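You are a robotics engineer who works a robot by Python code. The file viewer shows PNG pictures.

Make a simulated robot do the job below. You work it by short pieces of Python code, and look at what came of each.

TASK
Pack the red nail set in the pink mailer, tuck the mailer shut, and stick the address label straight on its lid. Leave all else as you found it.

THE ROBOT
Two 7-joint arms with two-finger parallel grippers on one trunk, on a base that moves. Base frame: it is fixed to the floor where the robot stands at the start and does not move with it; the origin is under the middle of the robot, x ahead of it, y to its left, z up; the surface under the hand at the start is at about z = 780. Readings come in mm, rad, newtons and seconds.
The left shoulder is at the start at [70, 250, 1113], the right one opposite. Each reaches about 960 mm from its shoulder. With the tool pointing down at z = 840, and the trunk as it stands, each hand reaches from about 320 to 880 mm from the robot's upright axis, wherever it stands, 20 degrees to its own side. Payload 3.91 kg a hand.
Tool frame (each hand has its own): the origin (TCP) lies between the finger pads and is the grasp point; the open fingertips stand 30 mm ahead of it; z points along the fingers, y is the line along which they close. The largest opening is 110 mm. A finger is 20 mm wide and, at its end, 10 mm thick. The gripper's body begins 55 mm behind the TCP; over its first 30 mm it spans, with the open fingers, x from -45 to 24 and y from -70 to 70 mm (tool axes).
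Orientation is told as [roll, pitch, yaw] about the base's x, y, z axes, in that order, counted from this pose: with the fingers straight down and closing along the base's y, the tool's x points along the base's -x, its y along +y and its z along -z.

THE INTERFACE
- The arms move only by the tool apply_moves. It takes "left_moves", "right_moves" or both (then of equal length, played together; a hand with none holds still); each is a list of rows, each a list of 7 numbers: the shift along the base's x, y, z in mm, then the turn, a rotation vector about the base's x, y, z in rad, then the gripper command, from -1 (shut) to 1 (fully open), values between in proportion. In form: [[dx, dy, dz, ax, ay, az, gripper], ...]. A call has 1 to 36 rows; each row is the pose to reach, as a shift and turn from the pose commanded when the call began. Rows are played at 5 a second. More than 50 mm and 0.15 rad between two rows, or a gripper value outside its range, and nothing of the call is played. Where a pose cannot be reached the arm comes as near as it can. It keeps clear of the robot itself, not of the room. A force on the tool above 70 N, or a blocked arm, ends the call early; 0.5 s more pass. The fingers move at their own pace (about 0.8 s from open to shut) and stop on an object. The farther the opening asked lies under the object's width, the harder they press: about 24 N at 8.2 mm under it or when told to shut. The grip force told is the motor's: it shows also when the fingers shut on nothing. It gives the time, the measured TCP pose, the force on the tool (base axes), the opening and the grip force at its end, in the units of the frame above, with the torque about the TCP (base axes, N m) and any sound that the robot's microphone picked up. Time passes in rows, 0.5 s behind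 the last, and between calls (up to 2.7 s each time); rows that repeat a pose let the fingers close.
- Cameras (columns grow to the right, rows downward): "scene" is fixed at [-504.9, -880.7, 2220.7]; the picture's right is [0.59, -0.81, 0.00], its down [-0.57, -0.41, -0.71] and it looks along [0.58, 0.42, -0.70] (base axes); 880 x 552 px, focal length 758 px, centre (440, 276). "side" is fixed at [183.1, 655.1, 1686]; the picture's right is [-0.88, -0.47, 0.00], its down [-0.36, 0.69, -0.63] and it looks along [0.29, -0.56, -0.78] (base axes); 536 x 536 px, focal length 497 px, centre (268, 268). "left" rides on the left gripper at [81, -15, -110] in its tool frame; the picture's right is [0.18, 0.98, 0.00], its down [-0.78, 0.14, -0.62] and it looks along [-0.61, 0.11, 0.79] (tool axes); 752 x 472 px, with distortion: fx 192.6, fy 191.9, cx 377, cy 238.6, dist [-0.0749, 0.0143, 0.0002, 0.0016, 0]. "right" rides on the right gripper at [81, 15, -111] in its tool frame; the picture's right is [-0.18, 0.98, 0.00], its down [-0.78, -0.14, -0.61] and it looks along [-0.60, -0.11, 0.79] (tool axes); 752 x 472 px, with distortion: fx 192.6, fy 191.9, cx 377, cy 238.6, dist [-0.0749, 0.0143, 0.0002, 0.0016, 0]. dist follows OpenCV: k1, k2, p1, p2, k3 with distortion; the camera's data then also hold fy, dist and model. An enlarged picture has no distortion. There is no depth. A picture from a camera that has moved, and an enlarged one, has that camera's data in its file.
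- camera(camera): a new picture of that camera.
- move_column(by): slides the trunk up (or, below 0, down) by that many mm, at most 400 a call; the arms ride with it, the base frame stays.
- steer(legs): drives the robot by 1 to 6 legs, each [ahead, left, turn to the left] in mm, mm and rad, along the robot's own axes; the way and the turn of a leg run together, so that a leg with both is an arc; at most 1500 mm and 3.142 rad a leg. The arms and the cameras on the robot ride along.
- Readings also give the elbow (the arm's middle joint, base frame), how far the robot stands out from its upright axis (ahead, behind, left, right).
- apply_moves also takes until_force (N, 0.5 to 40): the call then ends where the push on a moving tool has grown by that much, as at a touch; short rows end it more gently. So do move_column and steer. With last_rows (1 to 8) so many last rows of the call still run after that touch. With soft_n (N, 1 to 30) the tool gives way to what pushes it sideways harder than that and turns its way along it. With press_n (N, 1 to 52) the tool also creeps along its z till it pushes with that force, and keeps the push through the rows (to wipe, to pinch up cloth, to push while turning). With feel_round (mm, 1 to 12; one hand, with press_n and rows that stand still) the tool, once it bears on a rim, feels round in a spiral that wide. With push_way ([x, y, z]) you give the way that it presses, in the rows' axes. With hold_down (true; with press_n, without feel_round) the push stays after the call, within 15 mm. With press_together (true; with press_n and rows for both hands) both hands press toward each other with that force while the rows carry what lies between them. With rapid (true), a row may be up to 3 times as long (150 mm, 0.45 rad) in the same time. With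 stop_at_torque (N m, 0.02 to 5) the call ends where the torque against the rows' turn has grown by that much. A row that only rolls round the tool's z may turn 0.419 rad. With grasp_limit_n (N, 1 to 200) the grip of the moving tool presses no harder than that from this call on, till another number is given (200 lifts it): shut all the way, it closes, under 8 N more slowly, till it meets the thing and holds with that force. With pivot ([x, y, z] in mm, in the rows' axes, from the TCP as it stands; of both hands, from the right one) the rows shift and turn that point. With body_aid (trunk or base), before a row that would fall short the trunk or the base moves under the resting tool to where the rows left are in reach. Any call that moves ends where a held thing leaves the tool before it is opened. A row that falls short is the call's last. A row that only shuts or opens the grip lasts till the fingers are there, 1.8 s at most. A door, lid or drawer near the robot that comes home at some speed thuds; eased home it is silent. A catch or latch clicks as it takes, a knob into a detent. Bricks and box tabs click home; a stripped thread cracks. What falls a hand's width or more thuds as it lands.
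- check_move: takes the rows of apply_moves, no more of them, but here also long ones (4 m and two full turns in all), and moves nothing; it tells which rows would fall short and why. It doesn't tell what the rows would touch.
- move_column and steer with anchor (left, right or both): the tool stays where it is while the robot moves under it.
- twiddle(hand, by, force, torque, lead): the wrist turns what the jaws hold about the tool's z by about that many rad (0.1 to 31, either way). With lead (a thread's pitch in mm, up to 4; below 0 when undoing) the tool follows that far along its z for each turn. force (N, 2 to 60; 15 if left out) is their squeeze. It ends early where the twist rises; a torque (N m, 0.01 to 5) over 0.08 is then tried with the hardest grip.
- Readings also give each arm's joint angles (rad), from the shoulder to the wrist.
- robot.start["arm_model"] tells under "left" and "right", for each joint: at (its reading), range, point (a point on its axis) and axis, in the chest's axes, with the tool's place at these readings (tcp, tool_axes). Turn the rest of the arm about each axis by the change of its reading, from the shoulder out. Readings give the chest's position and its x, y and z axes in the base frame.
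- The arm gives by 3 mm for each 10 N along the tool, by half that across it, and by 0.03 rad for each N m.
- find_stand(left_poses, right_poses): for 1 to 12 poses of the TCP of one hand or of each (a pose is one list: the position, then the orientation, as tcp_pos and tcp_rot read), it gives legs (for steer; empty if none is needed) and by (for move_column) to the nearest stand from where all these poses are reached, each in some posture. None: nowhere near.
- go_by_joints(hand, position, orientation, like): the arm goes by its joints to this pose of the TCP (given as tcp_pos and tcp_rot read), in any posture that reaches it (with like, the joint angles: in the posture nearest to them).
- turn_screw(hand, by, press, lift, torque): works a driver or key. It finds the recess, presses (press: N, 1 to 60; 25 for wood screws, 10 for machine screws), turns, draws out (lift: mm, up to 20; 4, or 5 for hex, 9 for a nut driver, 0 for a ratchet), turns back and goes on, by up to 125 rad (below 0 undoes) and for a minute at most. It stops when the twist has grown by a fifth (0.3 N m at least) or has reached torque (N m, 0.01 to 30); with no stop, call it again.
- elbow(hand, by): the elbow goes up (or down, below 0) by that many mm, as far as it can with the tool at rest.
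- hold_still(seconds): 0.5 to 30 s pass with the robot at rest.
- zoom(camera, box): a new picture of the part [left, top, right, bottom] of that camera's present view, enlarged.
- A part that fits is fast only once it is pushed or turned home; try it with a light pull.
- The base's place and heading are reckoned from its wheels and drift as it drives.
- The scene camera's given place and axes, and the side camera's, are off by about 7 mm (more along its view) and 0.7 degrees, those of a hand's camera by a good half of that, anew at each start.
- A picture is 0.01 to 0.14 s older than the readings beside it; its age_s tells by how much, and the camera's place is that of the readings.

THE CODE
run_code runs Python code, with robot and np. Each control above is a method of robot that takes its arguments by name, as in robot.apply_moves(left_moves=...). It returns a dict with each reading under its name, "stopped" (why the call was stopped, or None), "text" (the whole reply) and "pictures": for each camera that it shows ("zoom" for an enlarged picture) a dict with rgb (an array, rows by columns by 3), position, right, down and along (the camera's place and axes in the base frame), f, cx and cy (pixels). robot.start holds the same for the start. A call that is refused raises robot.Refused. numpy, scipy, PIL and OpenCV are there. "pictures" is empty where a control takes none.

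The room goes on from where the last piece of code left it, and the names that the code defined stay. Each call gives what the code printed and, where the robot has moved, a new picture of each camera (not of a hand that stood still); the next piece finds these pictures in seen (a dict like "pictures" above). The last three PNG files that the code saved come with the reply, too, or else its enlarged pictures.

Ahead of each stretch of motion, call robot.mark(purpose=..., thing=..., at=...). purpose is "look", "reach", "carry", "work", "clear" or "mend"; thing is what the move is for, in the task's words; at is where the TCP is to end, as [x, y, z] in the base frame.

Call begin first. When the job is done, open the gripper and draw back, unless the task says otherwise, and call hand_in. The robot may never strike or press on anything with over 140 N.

Request:
begin()

```text
The code runs in /workdir/runs/start0.
time_s: 0.0
left_tcp_pos: [492.0, 92.7, 1031.6]
left_tcp_rot: [0.002, 0.001, 0.0]
left_contact_force: [0.6, 0.6, 0.2]
left_moment: [0.0, 0.02, 0.0]
left_grip_width: 110.3
left_gripper_force: 0.1
left_joint angles: [1.414, 0.492, -1.075, 1.97, 1.602, -2.011, 1.45]
left_elbow: [431.9, 422.6, 1064.4]
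right_tcp_pos: [448.5, -326.6, 1009.4]
right_tcp_rot: [0.0, 0.0, 0.0]
right_contact_force: [0.4, 0.3, 0.5]
right_moment: [0.03, -0.01, 0.0]
right_grip_width: 110.0
right_gripper_force: 0.0
right_joint angles: [1.127, 1.101, -0.768, 2.18, -1.506, 2.009, -2.128]
right_elbow: [252.5, -602.6, 1045.3]
trunk travel left (down, up): [-548.0, 392.0]
robot x, y, heading: [-1.6, 1.8, 0.003]
stands out: [537.0, 290.0, 502.0, 686.0]
chest position: [5.0, -2.0, 1113.0]
chest axes: [[1.0, 0.0, -0.0036], [0.0, 1.0, 0.0009], [0.0036, -0.0009, 1.0]]
at 0 s; pictures: scene, right, left, side
```

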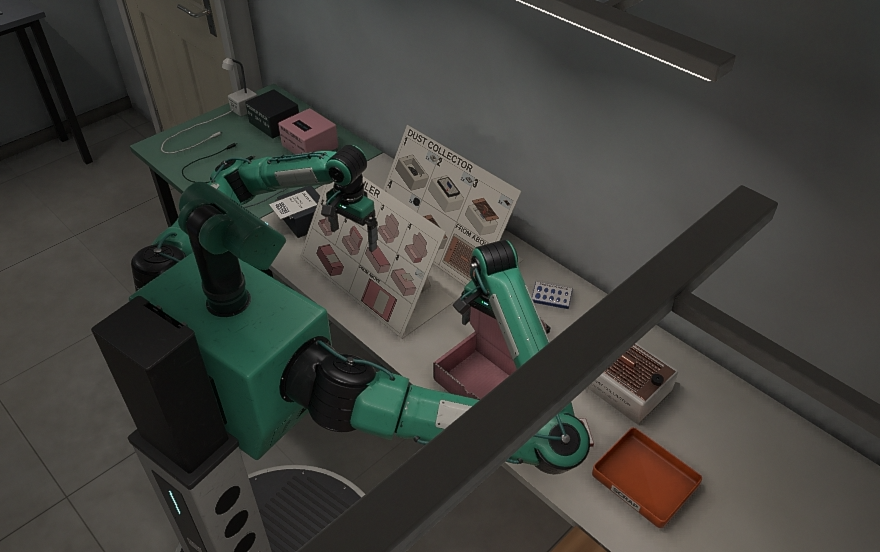

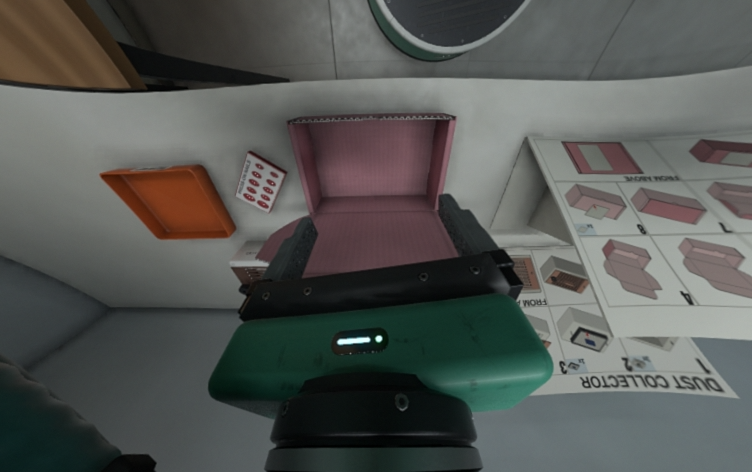

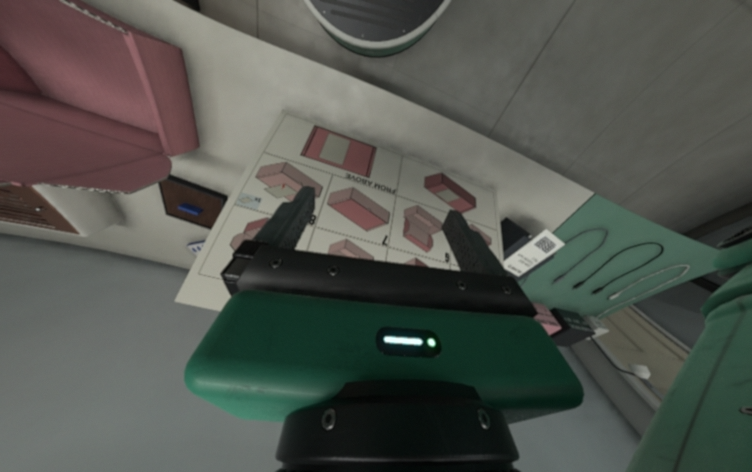

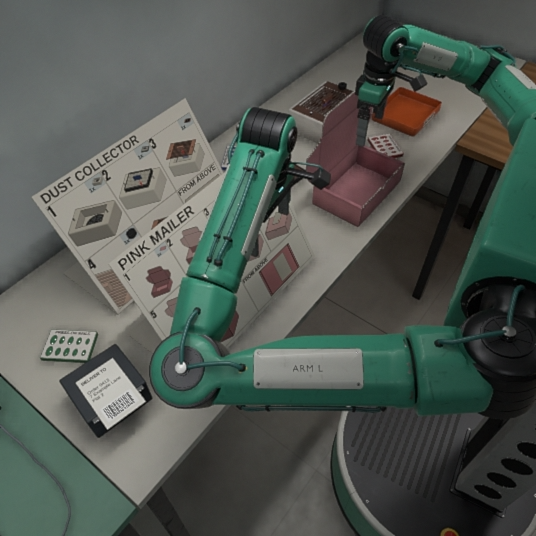

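```python
from PIL import Image
import cv2
def save(p,name,scale=1,rot=False):
    a=p['rgb'] if isinstance(p,dict) else p
    im=Image.fromarray(np.asarray(a).astype(np.uint8))
    if scale!=1: im=im.resize((int(im.width*scale),int(im.height*scale)),Image.LANCZOS)
    if rot: im=im.rotate(180)
    im.save(name)
def zoom(cam,box,name=None,rot=False):
    r=robot.zoom(camera=cam,box=box)
    p=r['pictures']['zoom']
    if name: save(p,name,rot=rot)
    return p
z1=zoom('scene',[290,150,470,350],'a.png')
z2=zoom('side',[290,70,430,240],'b.png')
z3=zoom('side',[30,315,170,455],'c.png')
print({k:v for k,v in z1.items() if k!='rgb'}, z1['rgb'].shape)
print(robot.start.keys())
print(robot.start['arm_model'])
```

```text
{'position': array([-504.9, -880.7, 2220.7]), 'right': array([ 0.5898, -0.8076,  0.    ]), 'down': array([-0.5658, -0.4132, -0.7136]), 'along': array([ 0.5762,  0.4208, -0.7006]), 'f': 2092.9, 'cx': 605.6, 'cy': 347.8, 'age_s': 0.125} (552, 880, 3)
dict_keys(['stopped', 'text', 'time_s', 'left_tcp_pos', 'left_tcp_rot', 'left_contact_force', 'left_moment', 'left_grip_width', 'left_gripper_force', 'left_joint angles', 'left_elbow', 'right_tcp_pos', 'right_tcp_rot', 'right_contact_force', 'right_moment', 'right_grip_width', 'right_gripper_force', 'right_joint angles', 'right_elbow', 'trunk travel left (down, up)', 'robot x, y, heading', 'stands out', 'chest position', 'chest axes', 'pictures', 'arm_model'])
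{'left': {'at': [1.41424, 0.49166, -1.07512, 1.96995, 1.60186, -2.01132, 1.44985], 'range': [[-1.15192, 2.96706], [-0.40143, 2.56563], [-2.56563, 2.56563], [0.03491, 2.51327], [-2.86234, 2.86234], [-2.00713, 2.00713], [-3.00197, 3.00197]], 'point': [[66.0, 175.4, 0.4], [66.0, 251.0, 0.3], [170.5, 307.6, -15.8], [424.1, 424.3, -45.4], [456.6, 320.7, 6.0], [483.3, 94.9, 113.6], [483.7, 94.9, 58.6]], 'axis': [[0.0, -1.0, 0.0009], [0.1523, 0.0009, 0.9883], [-0.8712, -0.472, 0.1347], [0.088, -0.4201, -0.9032], [-0.1064, 0.8975, -0.4279], [-0.9927, -0.1206, -0.0061], [-0.0063, 0.0008, 1.0]], 'slides': [False, False, False, False, False, False, False], 'tcp': [484.5, 94.7, -76.4], 'tool_axes': [[-1.0, 0.0, -0.0063], [0.0, 1.0, -0.0008], [0.0063, -0.0008, -1.0]]}, 'right': {'at': [1.12783, 1.1013, -0.76864, 2.18079, -1.50622, 2.00922, -2.12756], 'range': [[-1.15192, 2.96706], [-0.40143, 2.56563], [-2.56563, 2.56563], [0.03491, 2.51327], [-2.86234, 2.86234], [-2.00713, 2.00713], [-3.00197, 3.00197]], 'point': [[66.0, -173.4, 0.7], [66.0, -249.0, 0.8], [115.1, -356.0, -22.2], [247.1, -599.5, -68.1], [320.1, -519.4, -16.3], [439.9, -326.0, 91.0], [440.2, -326.0, 36.0]], 'axis': [[0.0, -1.0, 0.0009], [-0.4253, -0.0008, -0.905], [0.4095, -0.8919, -0.1917], [-0.2845, -0.3245, 0.9021], [0.4759, 0.769, 0.4267], [-0.8488, 0.5286, -0.006], [0.0064, -0.0011, -1.0]], 'slides': [False, False, False, False, False, False, False], 'tcp': [441.1, -326.2, -99.0], 'tool_axes': [[-1.0, 0.0002, -0.0064], [0.0002, 1.0, -0.0011], [0.0064, -0.0011, -1.0]]}}
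at 0 s; pictures: a.png, b.png, c.png
```

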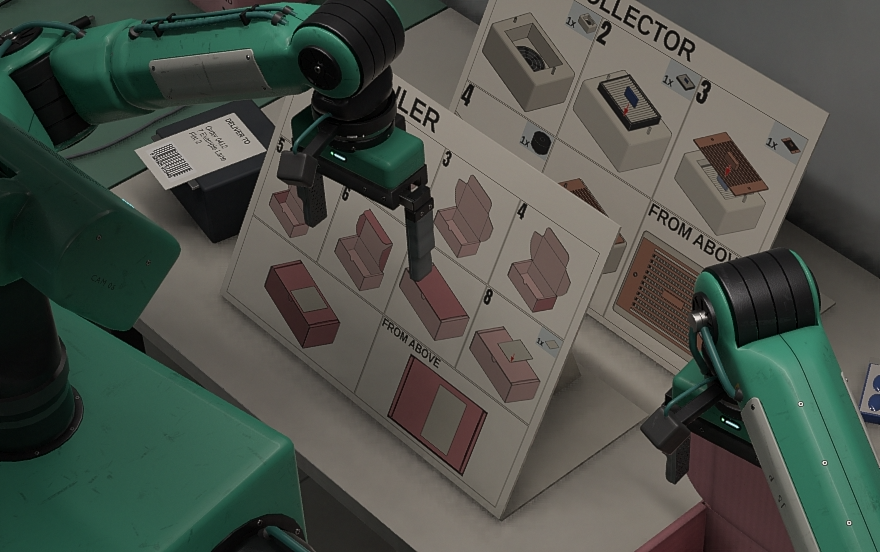

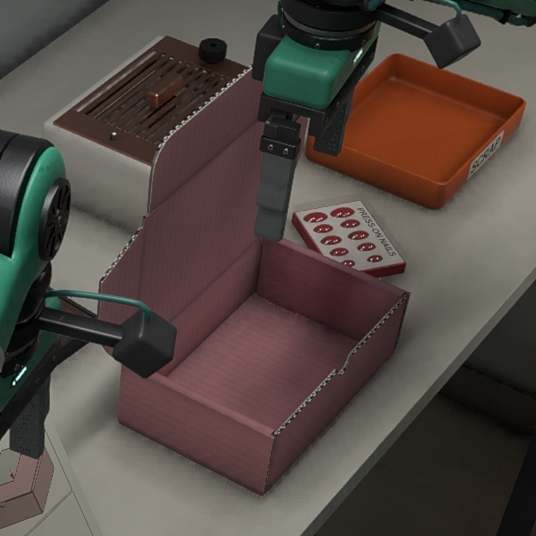

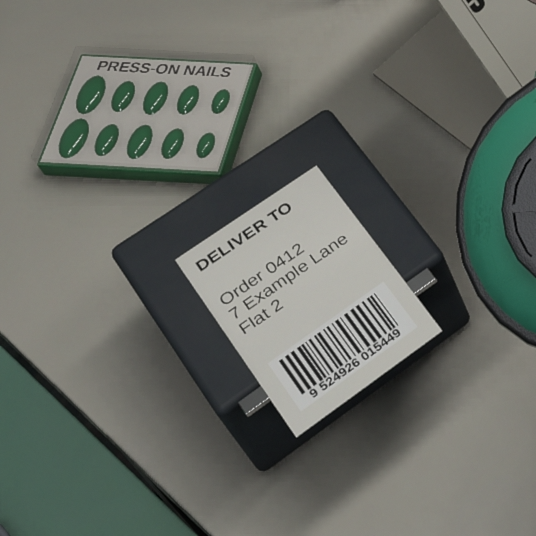

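```python
z1=zoom('scene',[300,185,440,335],'a.png')
z2=zoom('left',[225,105,505,285],'b.png',rot=True)
z3=zoom('right',[540,120,752,340],'c.png',rot=True)
```

```text
at 0 s; pictures: a.png, b.png, c.png
```

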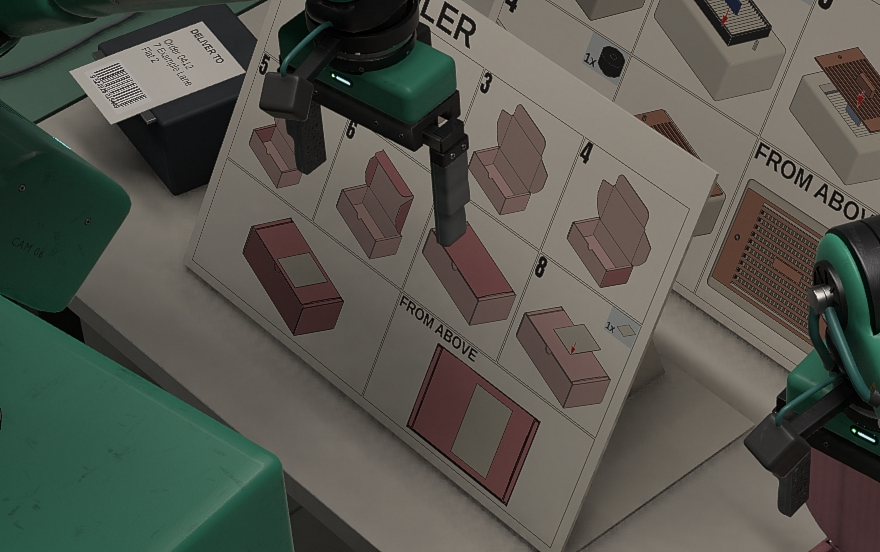

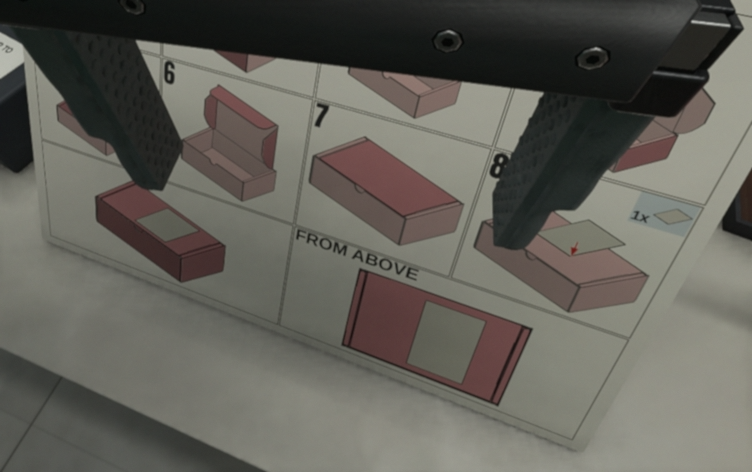

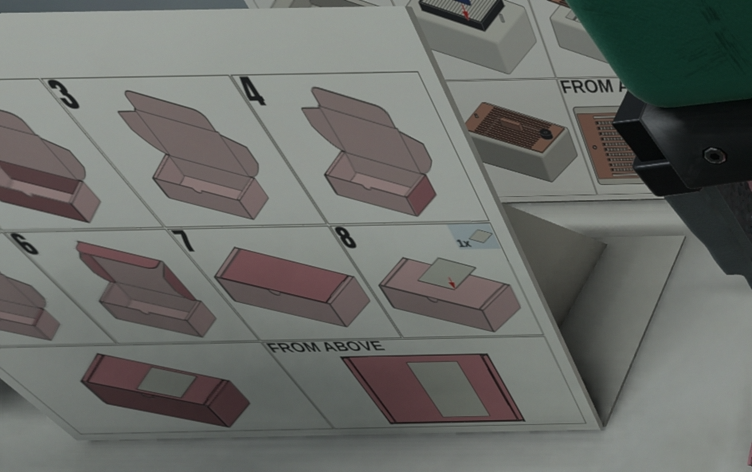

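```python
z1=zoom('right',[220,90,490,290],'a.png',rot=True)
z2=zoom('left',[0,0,260,240],'b.png',rot=True)
z3=zoom('side',[110,190,320,350],'c.png')
```

```text
at 0 s; pictures: a.png, b.png, c.png
```

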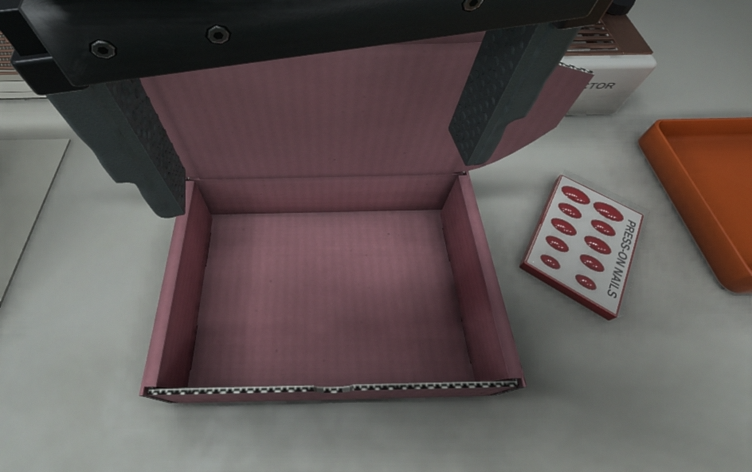

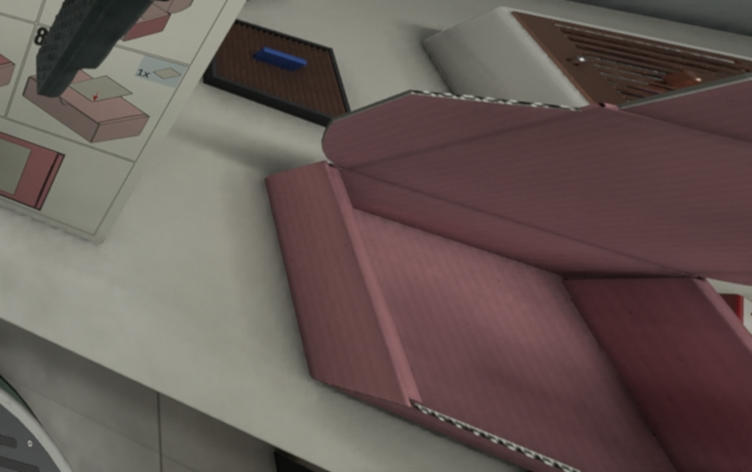

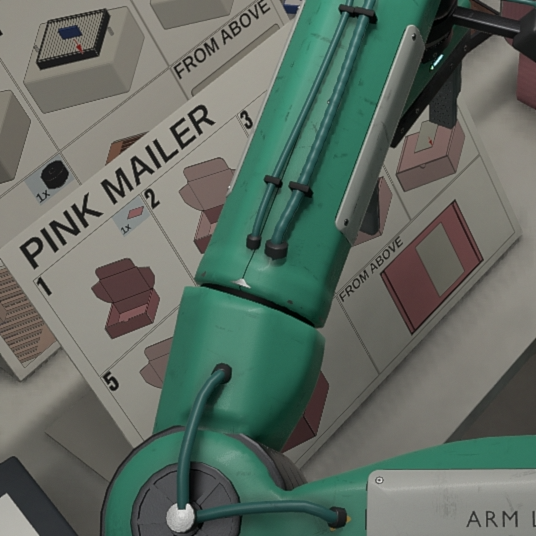

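```python
z1=zoom('scene',[315,205,400,270],'a.png')
z2=zoom('side',[300,90,410,230],'b.png')
z3=zoom('scene',[420,290,560,410],'c.png')
```

```text
at 0 s; pictures: a.png, b.png, c.png
```

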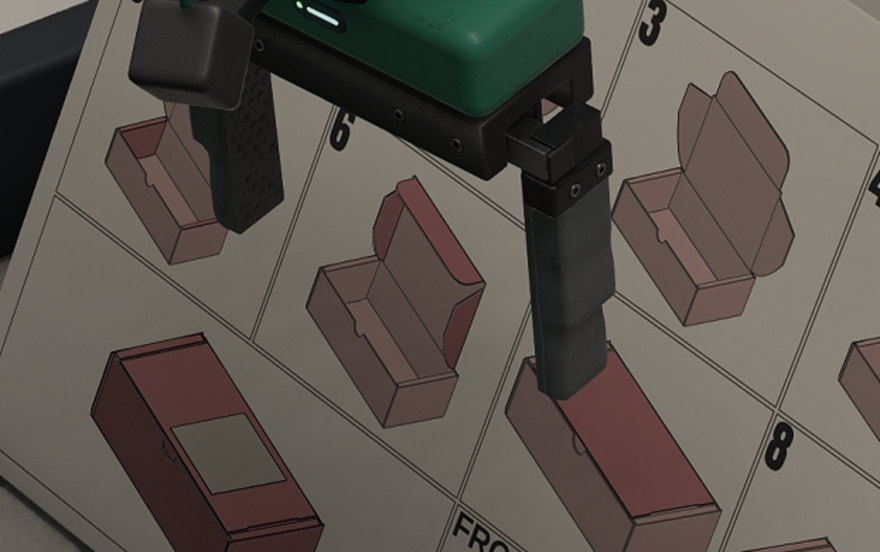

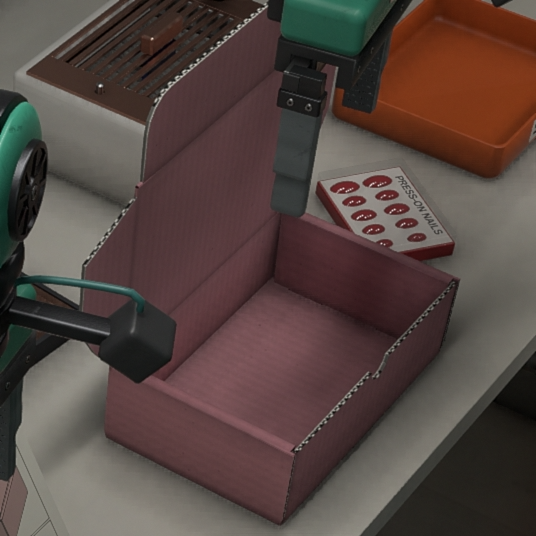

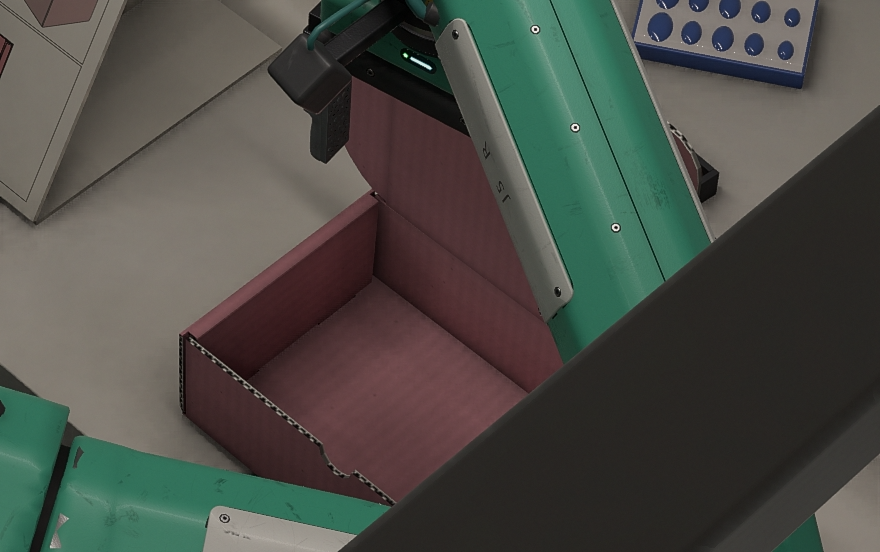

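```python
np.set_printoptions(precision=1,suppress=True,linewidth=160)
def ray(p,u,v):
    fx=p['f']; fy=p.get('fy',fx) or fx
    if p.get('dist') is not None and np.any(p['dist']):
        K=np.array([[fx,0,p['cx']],[0,fy,p['cy']],[0,0,1]])
        x,y=cv2.undistortPointsIter(np.array([[[u,v]]],float),K,np.array(p['dist'],float),None,None,(3,100,1e-9))[0,0]
    else:
        x=(u-p['cx'])/fx; y=(v-p['cy'])/fy
    d=np.array(p['along'])+x*np.array(p['right'])+y*np.array(p['down'])
    return np.array(p['position'],float), d/np.linalg.norm(d)
def onz(p,u,v,z):
    o,d=ray(p,u,v); return o+d*(z-o[2])/d[2]
def proj(p,X):
    X=np.atleast_2d(np.array(X,float))-np.array(p['position'])
    R=np.array([p['right'],p['down'],p['along']])
    c=X@R.T
    x=c[:,0]/c[:,2]; y=c[:,1]/c[:,2]
    fx=p['f']; fy=p.get('fy',fx) or fx
    if p.get('dist') is not None and np.any(p['dist']):
        k1,k2,p1,p2,k3=p['dist']; r2=x*x+y*y
        s=1+k1*r2+k2*r2**2+k3*r2**3
        x,y=x*s+2*p1*x*y+p2*(r2+2*x*x), y*s+p1*(r2+2*y*y)+2*p2*x*y
    return np.stack([fx*x+p['cx'],fy*y+p['cy']],1)
def tri(*obs):
    A=np.zeros((3,3));b=np.zeros(3);rs=[]
    for p,u,v in obs:
        o,d=ray(p,u,v); M=np.eye(3)-np.outer(d,d); A+=M;b+=M@o; rs.append((o,M))
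    X=np.linalg.solve(A,b)
    return X,np.array([np.linalg.norm(M@(X-o)) for o,M in rs])
Zside=z2; Zscene=z3
Zright=zoom('right',[220,90,490,290]); Zleft=zoom('left',[0,0,260,240])
def R180(p,u,v): return (p,p['rgb'].shape[1]-1-u,p['rgb'].shape[0]-1-v)
print('front-left top', tri((Zside,294,451),(Zscene,181,333),R180(Zright,141,388),R180(Zleft,411,405)))
print('front-left bottom', tri((Zside,282,524),(Zscene,183,414),R180(Zleft,311,377)))
print('front-right top', tri((Zside,459,280),R180(Zright,524,381)))
print('back-left top', tri((Zscene,374,194),R180(Zright,190,179),R180(Zleft,330,163)))
print('back-right top', tri(R180(Zright,464,173),R180(Zleft,702,277)))
print('back-right inner bottom', tri((Zside,274,279),R180(Zright,441,209),R180(Zleft,565,280)))
print('back-left inner bottom', tri((Zscene,374,275),R180(Zright,212,214)))
print('notch', tri((Zside,376,376),(Zscene,338,472),R180(Zright,333,391)))
print('lid left top corner', tri((Zside,138,185),R180(Zleft,607,105)))
print('nails', tri((Zside,317,182),R180(Zright,561,175)),tri((Zside,400,166),R180(Zright,644,211)),tri((Zside,454,243),R180(Zright,616,315)))
```

```text
front-left top (array([ 396.1, -215.7,  844.9]), array([ 9.9,  9.7, 12.6,  4.3]))
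front-left bottom (array([ 390.6, -214.6,  781.1]), array([7.3, 4.8, 9. ]))
front-right top (array([ 361.2, -431.8,  845.3]), array([12.6, 12.6]))
back-left top (array([ 534.8, -238.7,  840.7]), array([9.7, 7.1, 3. ]))
back-right top (array([ 502.7, -446.2,  847.2]), array([2.3, 2.3]))
back-right inner bottom (array([ 493. , -440.7,  790.5]), array([13. , 10.2,  5.9]))
back-left inner bottom (array([ 535.9, -240.6,  772.3]), array([8.9, 8.9]))
notch (array([ 375.8, -322.7,  835.1]), array([ 7.8,  6.9, 13. ]))
lid left top corner (array([ 533.9, -264.1,  971.9]), array([7.2, 7.2]))
nails (array([ 491.2, -530.2,  824.4]), array([8.9, 8.9])) (array([ 446.5, -574.1,  826.5]), array([12.7, 12.7])) (array([ 388. , -536.5,  796. ]), array([12.7, 12.7]))
at 0 s; pictures: 014_zoom.png, 015_zoom.png
```

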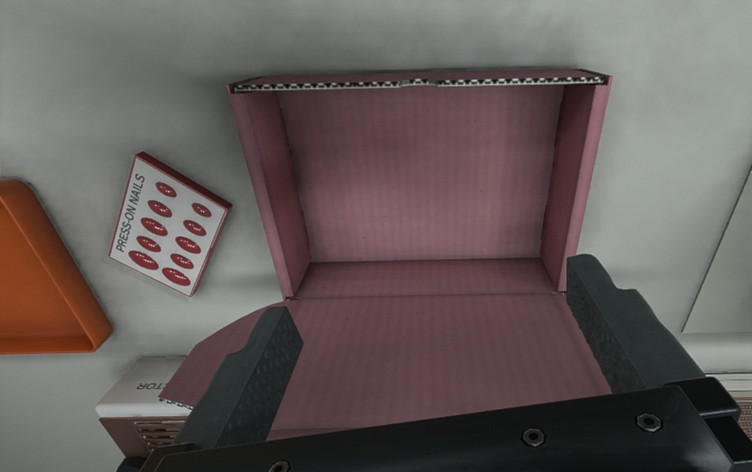

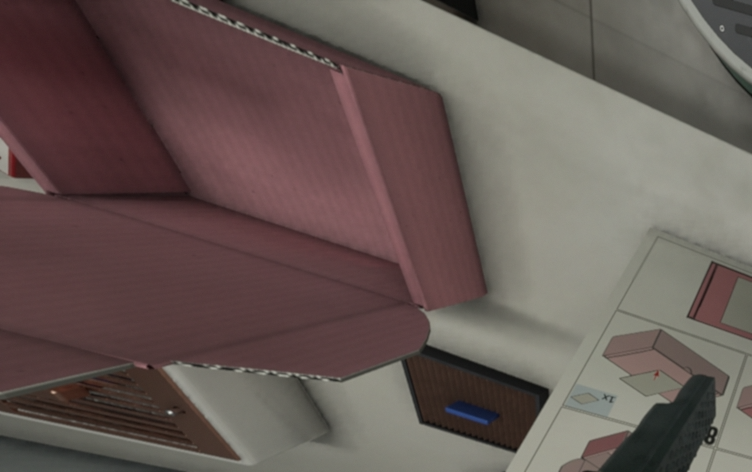

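```python
from PIL import ImageDraw
def grid(p,name,step=50,gain=1.0,rot=False):
    a=np.clip(np.asarray(p['rgb']).astype(float)*gain,0,255).astype(np.uint8)
    im=Image.fromarray(a); d=ImageDraw.Draw(im)
    for x in range(0,im.width,step):
        d.line([(x,0),(x,6)],fill=(255,255,0)); d.text((x+2,6),str(x),fill=(255,255,0))
        for y in range(0,im.height,step): d.point((x,y),fill=(255,255,0))
    for y in range(0,im.height,step):
        d.line([(0,y),(6,y)],fill=(255,255,0)); d.text((8,y),str(y),fill=(255,255,0))
    im.save(name)
S0=robot.start
for k,p in S0['pictures'].items(): print(k,{a:(np.round(b,4).tolist() if a!='model' else b) for a,b in p.items() if a!='rgb'})
print({a:(np.round(b,4).tolist() if a!='model' else b) for a,b in Zright.items() if a!='rgb'})
A1=zoom('side',[305,140,410,235]); grid(A1,'a.png',gain=1.5)
A2=zoom('right',[270,180,520,300]); grid(A2,'b.png',gain=1.8)
A3=zoom('left',[250,170,520,310]); grid(A3,'c.png',gain=1.8)
```

```text
scene {'position': [-504.9, -880.7, 2220.7], 'right': [0.5898, -0.8076, 0.0], 'down': [-0.5658, -0.4132, -0.7136], 'along': [0.5762, 0.4208, -0.7006], 'f': 758.3, 'cx': 440.0, 'cy': 276.0, 'age_s': 0.125}
right {'position': [366.8, -311.9, 1120.8], 'right': [0.1784, 0.984, 0.0028], 'down': [0.7759, -0.1425, 0.6146], 'along': [0.6051, -0.1074, -0.7889], 'f': 192.6, 'cx': 377.0, 'cy': 238.6, 'fy': 191.9, 'dist': [-0.0749, 0.0143, 0.0002, 0.0016, 0.0], 'model': 'radial', 'age_s': 0.126}
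left {'position': [411.3, 77.3, 1145.0], 'right': [-0.1787, 0.9839, 0.001], 'down': [0.7759, 0.1403, 0.615], 'along': [0.605, 0.1107, -0.7885], 'f': 192.6, 'cx': 377.0, 'cy': 238.6, 'fy': 191.9, 'dist': [-0.0749, 0.0143, 0.0002, 0.0016, 0.0], 'model': 'radial', 'age_s': 0.097}
side {'position': [183.1, 655.1, 1686.0], 'right': [-0.8849, -0.4657, 0.0], 'down': [-0.361, 0.6859, -0.6318], 'along': [0.2943, -0.5591, -0.7751], 'f': 496.8, 'cx': 268.0, 'cy': 268.0, 'age_s': 0.118}
{'position': [366.8, -311.9, 1120.8], 'right': [0.1784, 0.984, 0.0028], 'down': [0.7759, -0.1425, 0.6146], 'along': [0.6051, -0.1074, -0.7889], 'f': 417.9, 'cx': 432.1, 'cy': 353.2, 'age_s': 0.126}
at 0 s; pictures: a.png, b.png, c.png
```

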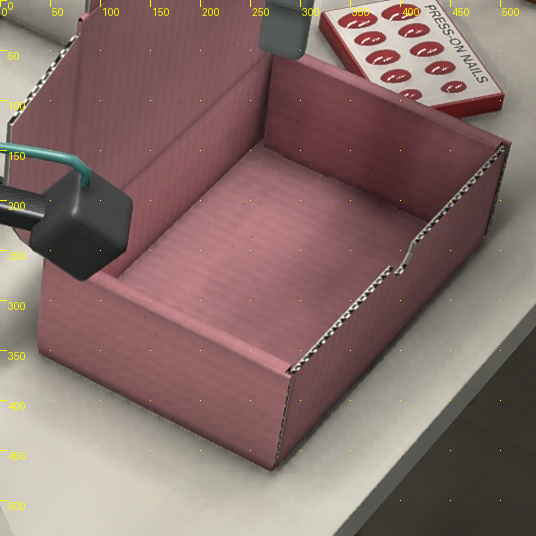

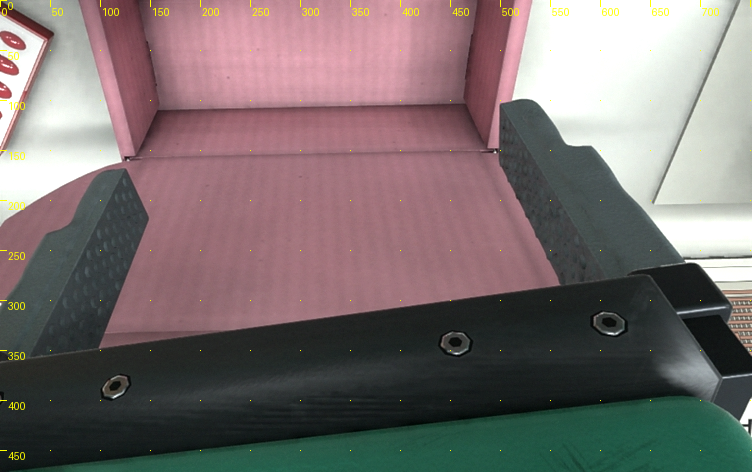

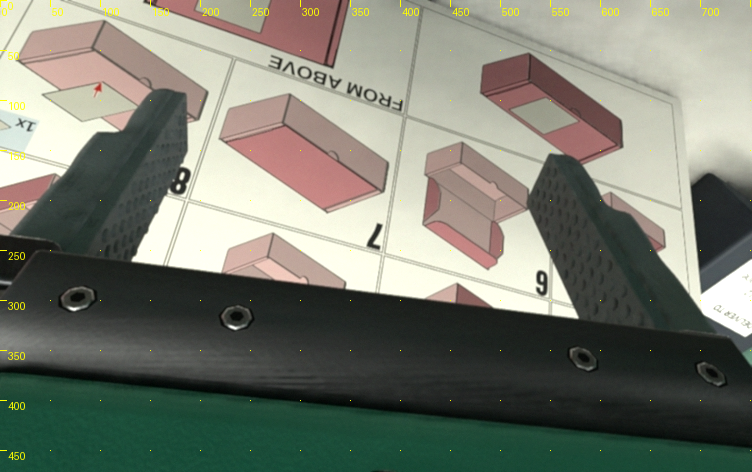

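```python
for p,h in ((A2,'right'),(A3,'left'),(A1,'right'),(Zside,'right'),(Zscene,'right')):
    t=np.array(S0[h+'_tcp_pos'])
    print(h,[ (sx,sy,proj(p,t+[10*sx,55*sy,-30])[0].round().tolist()) for sx in(-1,1) for sy in (-1,1)])
B1=zoom('side',[300,85,390,175]); grid(B1,'a.png',gain=1.5)
B2=zoom('right',[280,105,465,225]); grid(B2,'b.png',gain=1.6)
B3=zoom('left',[0,20,215,215]); grid(B3,'c.png',gain=1.6)
```

```text
right [(-1, -1, [127.0, 158.0]), (-1, 1, [513.0, 95.0]), (1, -1, [152.0, 213.0]), (1, 1, [510.0, 158.0])]
left [(-1, -1, [179.0, 100.0]), (-1, 1, [531.0, 158.0]), (1, -1, [180.0, 158.0]), (1, 1, [508.0, 209.0])]
right [(-1, -1, [353.0, -74.0]), (-1, 1, [268.0, 53.0]), (1, -1, [313.0, -85.0]), (1, 1, [226.0, 41.0])]
right [(-1, -1, [341.0, 117.0]), (-1, 1, [278.0, 212.0]), (1, -1, [311.0, 108.0]), (1, 1, [246.0, 203.0])]
right [(-1, -1, [540.0, 249.0]), (-1, 1, [345.0, 145.0]), (1, -1, [562.0, 223.0]), (1, 1, [368.0, 120.0])]
at 0 s; pictures: a.png, b.png, c.png
```

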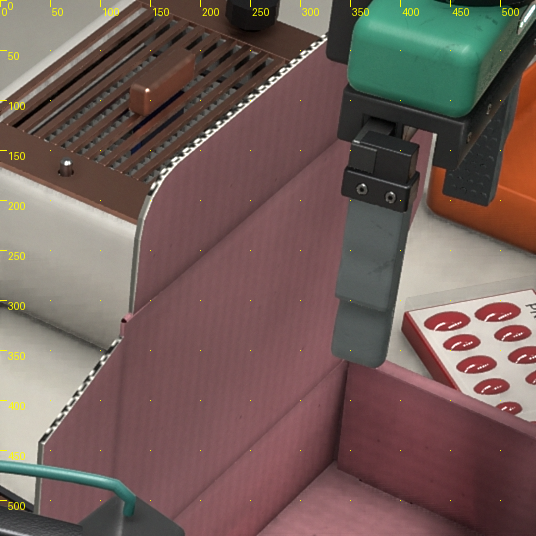

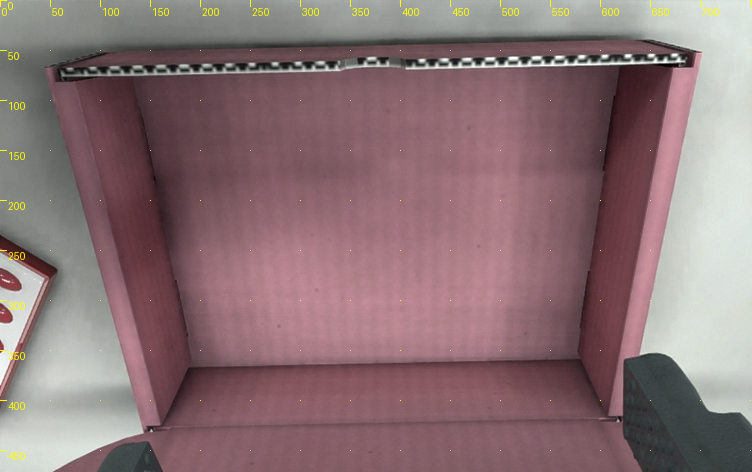

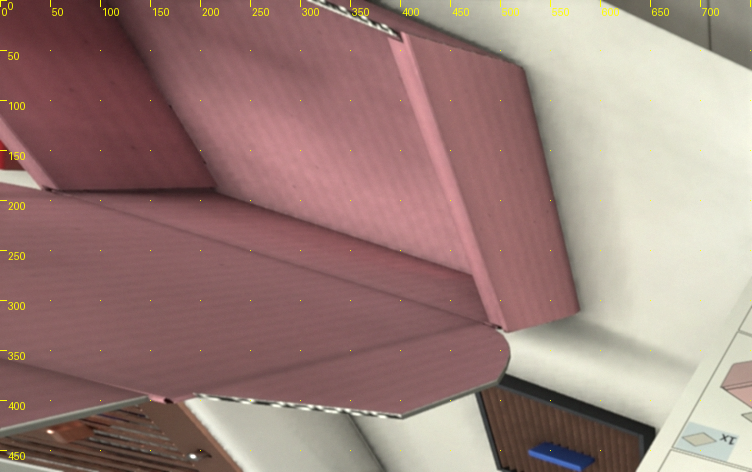

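```python
C1=zoom('scene',[255,175,335,245]); grid(C1,'a.png',gain=1.8)
C2=zoom('side',[50,335,160,445]); grid(C2,'b.png',gain=1.5)
C3=zoom('left',[490,205,580,290]); grid(C3,'c.png',gain=1.5)
```

```text
at 0 s; pictures: a.png, b.png, c.png
```

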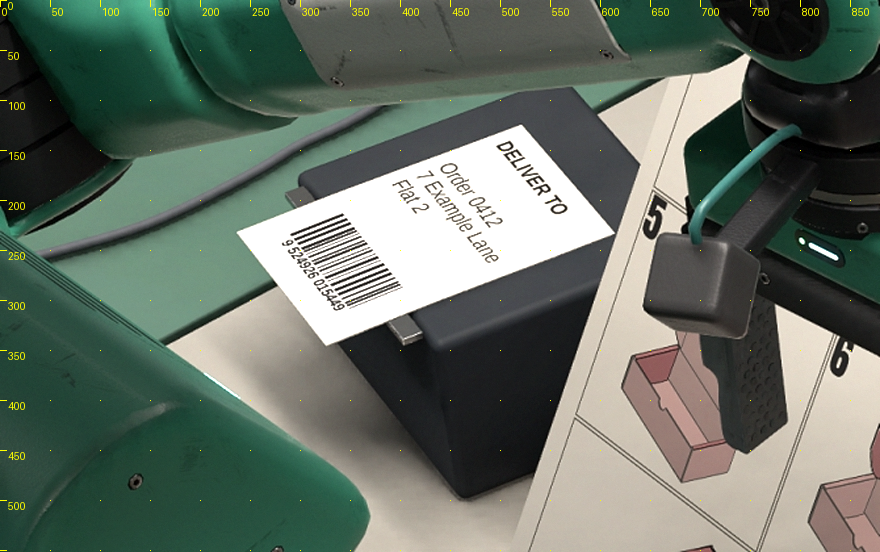

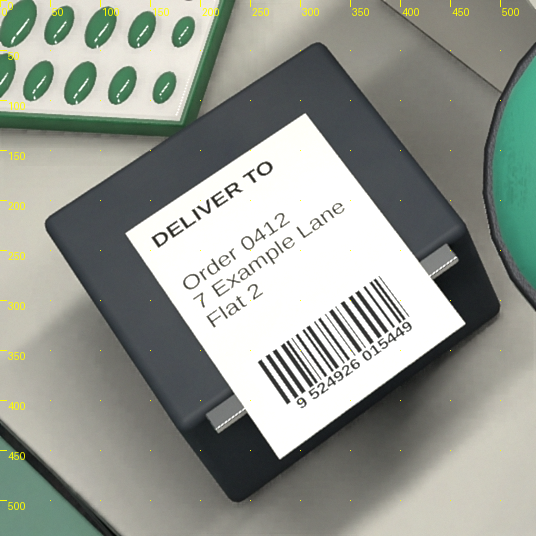

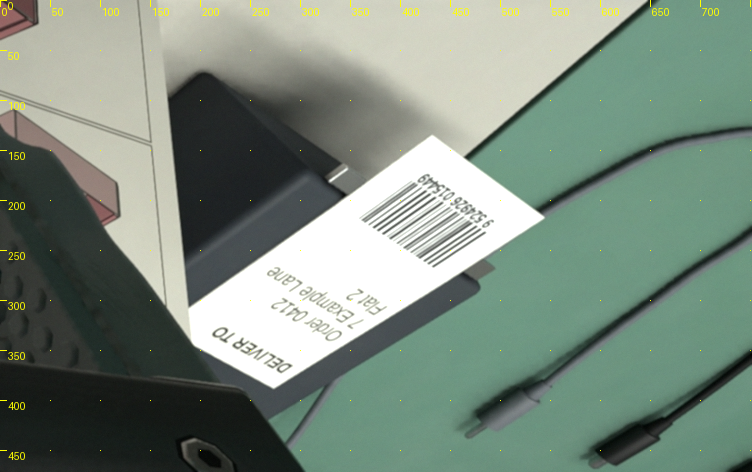

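```python
D1=zoom('right',[215,140,305,220]); grid(D1,'a.png',gain=1.5)
D2=zoom('side',[355,80,450,175]); grid(D2,'b.png',gain=1.5)
D3=zoom('side',[235,165,335,300]); grid(D3,'c.png',gain=1.5)
```

```text
at 0 s; pictures: a.png, b.png, c.png
```

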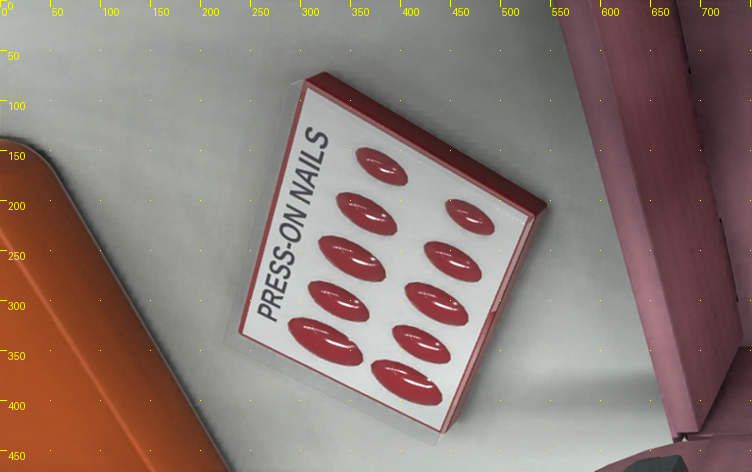

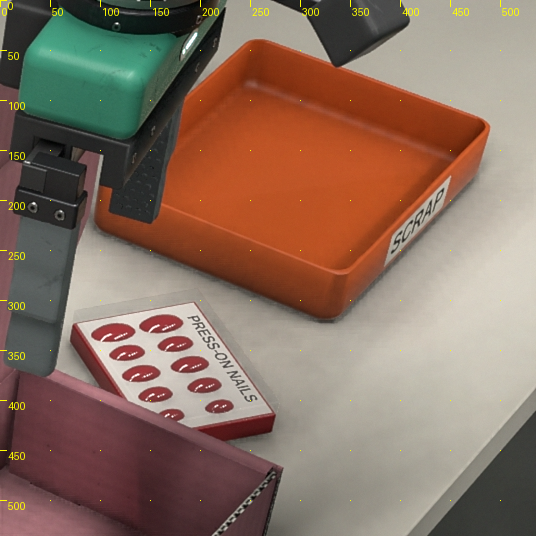

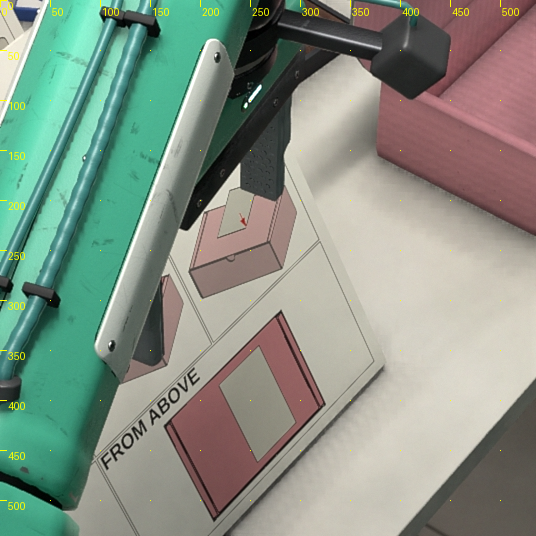

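```python
E1=zoom('scene',[345,225,445,340]); grid(E1,'a.png',gain=1.8)
E2=zoom('right',[520,125,660,235]); grid(E2,'b.png',gain=1.6)
E3=zoom('left',[245,105,395,205]); grid(E3,'c.png',gain=1.6)
```

```text
at 0 s; pictures: a.png, b.png, c.png
```

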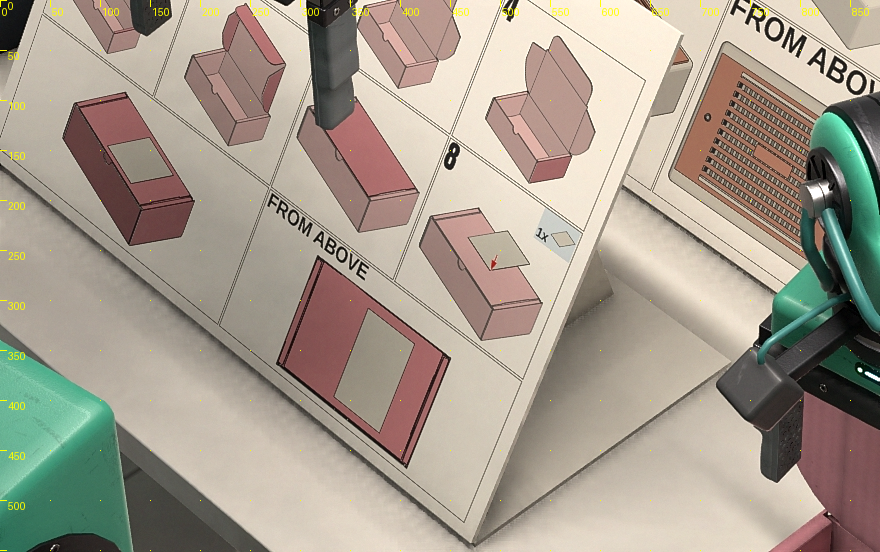

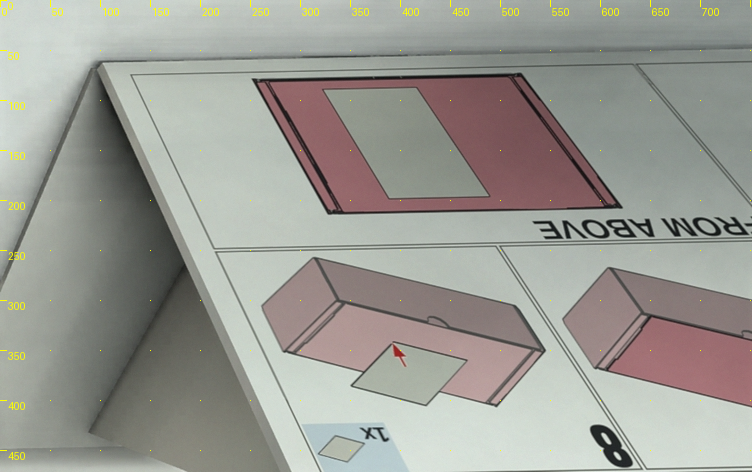

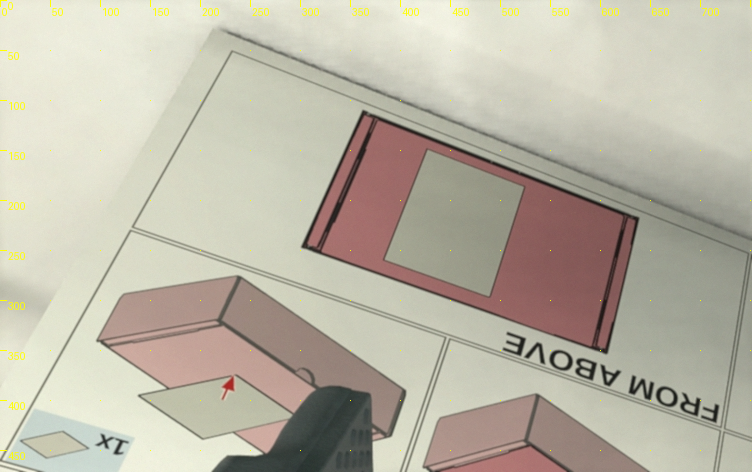

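```python
from scipy.optimize import least_squares
from scipy.spatial.transform import Rotation as Rot
R0=np.diag([-1.,1,-1])
def toolR(rot): return Rot.from_euler('xyz',rot).as_matrix()@R0
camname={}
for n,c in dict(A1='side',Zside='side',B1='side',C2='side',D2='side',D3='side',Zscene='scene',C1='scene',E1='scene',A2='right',B2='right',D1='right',E2='right',Zright='right',A3='left',B3='left',C3='left',E3='left',Zleft='left').items():
    globals()[n]['cam']=c
    if c in('left','right'): globals()[n]['toolR']=toolR(S0[c+'_tcp_rot'])
cams=['scene','side','right','left']
def corr(p,cal):
    x=cal[p['cam']]
    T=p.get('toolR',np.eye(3))
    Rm=Rot.from_rotvec(T@x[3:]).as_matrix()
    q=dict(p); q['position']=np.array(p['position'])+T@x[:3]
    for k in('right','down','along'): q[k]=Rm@np.array(p[k])
    return q
free={
 'cTL':[(D3,165,421),(E1,318,256),(E2,621,208),(E3,607,353)],
 'cTR':[(D3,281,311),(E1,451,357),(E2,329,214),(E3,302,247)],
 'cBR':[(D3,325,405),(E1,407,467),(E2,253,79),(E3,363,111)],
 'cBL':[(D3,214,520),(E1,277,363),(E2,521,74),(E3,638,218)],
 'lTL':[(D3,219,385),(E1,369,308),(E2,490,196),(E3,490,297)],
 'lTR':[(D3,260,345),(E1,414,343),(E2,389,199),(E3,384,260)],
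 'lBR':[(D3,298,423),(E1,380,433),(E2,322,89),(E3,427,149)],
 'lBL':[(D3,257,464),(E1,334,398),(E2,417,87),(E3,524,186)],
 'frBR':[(D3,374,362),(E1,464,519),(E2,131,75),(E3,232,51)],
 'LabTL':[(C1,522,125),(C2,126,234),(C3,274,388)],
 'LabTR':[(C1,614,233),(C2,306,114)],
 'LabBR':[(C1,327,346),(C2,465,324),(C3,432,135)],
 'LabBL':[(C1,237,232),(C2,280,459),(C3,545,216)],
 'nA':[(D1,445,433),(D2,71,326)],
 'nB':[(D1,238,333),(D2,198,302)],
 'nC':[(D1,305,80),(D2,275,414)],
 'nCb':[(D1,326,71),(D2,273,431)],
 'hingeL':[(Zscene,374,194),(B2,618,420),(B3,498,327)],
 'hingeR':[(B2,151,431),(B3,50,189)],
 'lidTL':[(B1,126,317),(B3,168,401)],
 'flapL':[(B1,40,442),(B3,402,417)],
 'flapLroot':[(B1,120,339),(B3,194,395)],
}
boxobs={
 'FLt':[(A1,288,375),(Zscene,180,334),(B2,701,53),(B3,407,35)],
 'FLb':[(A1,274,471),(Zscene,183,414),(B2,648,40),(B3,524,68)],
 'FRt':[(A1,510,142),(B2,46,68)],
 'FRb':[(A1,488,234),(B2,107,53)],
 'BLb':[(A1,38,352),(B3,579,311)],
 'BLt':[(B3,507,332)],
 'iBR':[(A1,264,145),(B2,190,367),(B3,216,189)],
 'iBL':[(Zscene,374,275),(B2,580,359)]}
def boxpts(b):
    cx,cy,th,D,W,H,ts,z0=b
    u=np.array([np.cos(th),np.sin(th),0]); v=np.array([-np.sin(th),np.cos(th),0]); c=np.array([cx,cy,z0]); k=np.array([0,0,1.])
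    P=lambda a,b_,h:c+a*u+b_*v+h*k
    return dict(FLt=P(-D/2,W/2,H),FLb=P(-D/2,W/2,0),FRt=P(-D/2,-W/2,H),FRb=P(-D/2,-W/2,0),BLb=P(D/2,W/2,0),BLt=P(D/2,W/2,H),iBR=P(D/2-3,-W/2+ts,3),iBL=P(D/2-3,W/2-ts,3))
tr=np.array(S0['right_tcp_pos']); tl=np.array(S0['left_tcp_pos'])
known=[(tr+[-9,-55,-30],(A2,126,168),4),(tr+[9,-55,-30],(A2,149,217),4),(tr+[-9,55,-30],(A2,500,102),4),(tr+[9,55,-30],(A2,499,163),4),
 (tl+[-9,-55,-30],(A3,187,92),4),(tl+[9,-55,-30],(A3,187,153),4),(tl+[-9,55,-30],(A3,550,153),4),(tl+[9,55,-30],(A3,527,203),4),
 (tr+[0,64,-30],(B1,356,364),4),(tr+[0,-55,-30],(B1,469,202),4),(tr+[0,55,-30],(E1,790,472),4),(tl+[0,-55,-30],(D3,260,197),4),(tl+[0,-64,-30],(E1,339,124),4),(tl+[0,55,-30],(C1,767,437),6)]
fk=list(free)
def unpack(x):
    cal={c:x[6*i:6*i+6]*[1,1,1,.001,.001,.001] for i,c in enumerate(cams)}
    return cal,x[24:32],{k:x[32+3*i:35+3*i] for i,k in enumerate(fk)}
def res(x,show=False):
    cal,b,P=unpack(x); r=[]
    for c in cams:
        s=1 if c in('scene','side') else .55
        r+=list(cal[c][:3]/(5*s))+list(cal[c][3:]/(.008*s))
    bp=boxpts(b)
    for D_,O in((P,free),(bp,boxobs)):
        for k,obs in O.items():
            e=[(proj(corr(p,cal),D_[k])[0]-[u,v])/(1.5 if O is free else 2.5) for p,u,v in obs]
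            r+=list(np.ravel(e))
            if show: print(k,D_[k],np.ravel(e))
    for X,(p,u,v),s in known:
        e=(proj(corr(p,cal),X)[0]-[u,v])/s; r+=list(e)
        if show: print('known',e)
    r.append((b[7]-780)/3)
    return np.array(r)
x0=np.r_[np.zeros(24),[448,-335,-.15,145,220,62,10,780],np.ravel([tri(*free[k])[0] for k in fk])]
sol=least_squares(res,x0,loss='soft_l1')
res(sol.x,True); CAL,BOX,PT=unpack(sol.x)
print({c:sol.x[6*i:6*i+6] for i,c in enumerate(cams)}); print(BOX.round(3).tolist())
```

```text
cTL [524.1  81.4 851.6] [-0.3  2.9  0.4 -0.2  0.3 -0.1 -1.   0. ]
cTR [506.7 -22.9 851.7] [ 0.1 -0.6 -0.1  0.5  0.   0.1  0.3  0. ]
cBR [473.2 -17.4 792.8] [ 0.3 -0.6 -0.1  0.3 -0.   0.3  0.4 -0.1]
cBL [490.7  87.1 793. ] [ 0.1  0.2  0.2 -0.1  0.   0.  -0.   0. ]
lTL [513.7  38.5 845.9] [ 0.   0.3 -0.2  0.   0.   0.3 -0.2 -0.1]
lTR [507.7   2.2 846.1] [-0.7  0.3  0.6  0.3  0.3 -0.  -0.2 -0.2]
lBR [480.2   6.5 797.9] [-1.  -0.4 -0.2  0.1 -0.1  0.   0.  -0.5]
lBL [486.3  43.2 797.8] [ 0.5 -0.7 -0.1 -0.9 -0.5 -0.2  0.8 -0.1]
frBR [463.5 -63.4 789.7] [ 0.  -0.8  0.1  1.6  0.3  0.1  0.2  0.2]
LabTL [691.7 465.5 851.8] [-0.1 -0.1  0.   0.  -0.1  0. ]
LabTR [664.6 394.2 852.7] [ 0.1 -0.1  0.1  0.1]
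LabBR [558.2 433.7 851.4] [-0.1 -0.1 -0.  -0.1 -0.1 -0.1]
LabBL [584.5 505.  851.3] [-0.1  0.4  0.1  0.1 -0.   0.7]
nA [ 515.8 -560.3  786. ] [0.  0.5 0.5 0.5]
nB [ 464.  -604.5  791.2] [-0.1 -0.5 -0.8 -0.4]
nC [ 396.5 -534.   790.9] [0.2 0.3 1.  0.1]
nCb [ 396.1 -532.6  781.6] [-0.1 -0.1 -0.3 -0.1]
hingeL [ 539.6 -238.1  843.7] [ 0.1 -0.2 -0.1 -0.2 -0.   0.1]
hingeR [ 505.5 -446.5  843.3] [-0.  -0.7 -0.2  0.9]
lidTL [ 542.8 -255.6  972.3] [-0.6 -0.1 -0.1 -0.5]
flapL [ 551.6 -200.1  946.4] [ 0.1 -0.   0.   0. ]
flapLroot [ 537.4 -239.8  973.9] [0.8 0.1 0.1 0.6]
FLt [ 404.3 -211.7  842.9] [ 0.5  1.5  0.2 -0.4 -0.   0.6 -0.4 -0.2]
FLb [ 404.3 -211.7  780.1] [-1.   0.  -1.1 -1.6 -0.6  0.1 -0.1 -0. ]
FRt [ 368.3 -427.1  842.9] [ 0.4  0.6 -0.   0.3]
FRb [ 368.3 -427.1  780.1] [-0.5  1.2 -0.7 -0.4]
BLb [ 541.4 -234.6  780.1] [ 0.4 -0.2  0.3  0. ]
BLt [ 541.4 -234.6  842.9] [-0.3 -0.5]
iBR [ 503.7 -441.4  783.1] [-1.1 -1.6 -0.2 -0.4  0.1  0.6]
iBL [ 537.  -242.2  783.1] [-0.3 -0.  -0.1 -0.3]
known [0.3 0. ]
known [ 0.1 -0.3]
known [0.2 0.6]
known [ 0.2 -0.8]
known [0.1 0.4]
known [ 0.3 -1.2]
known [-0.6  0.1]
known [-0.4 -0.6]
known [ 0.6 -0.6]
known [-0.2 -0.2]
known [-0.6 -0.4]
known [-0.3 -0.2]
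known [ 0.5 -0.8]
known [0.5 0.3]
{'scene': array([ 5.7,  2. , -0.4, -3.7, -6.2,  0.1]), 'side': array([-0.4,  0.3, -2.9,  3. , -6.9, 13.8]), 'right': array([ 2.9,  1.7, -2.6, -6.5,  0.8,  3.9]), 'left': array([-4.6, -3.3,  2.7, -0.3, -1.4,  0.1])}
[454.809, -330.83, -0.166, 138.962, 218.38, 62.744, 8.214, 780.126]
at 0 s; pictures: none, as the robot has not moved
```

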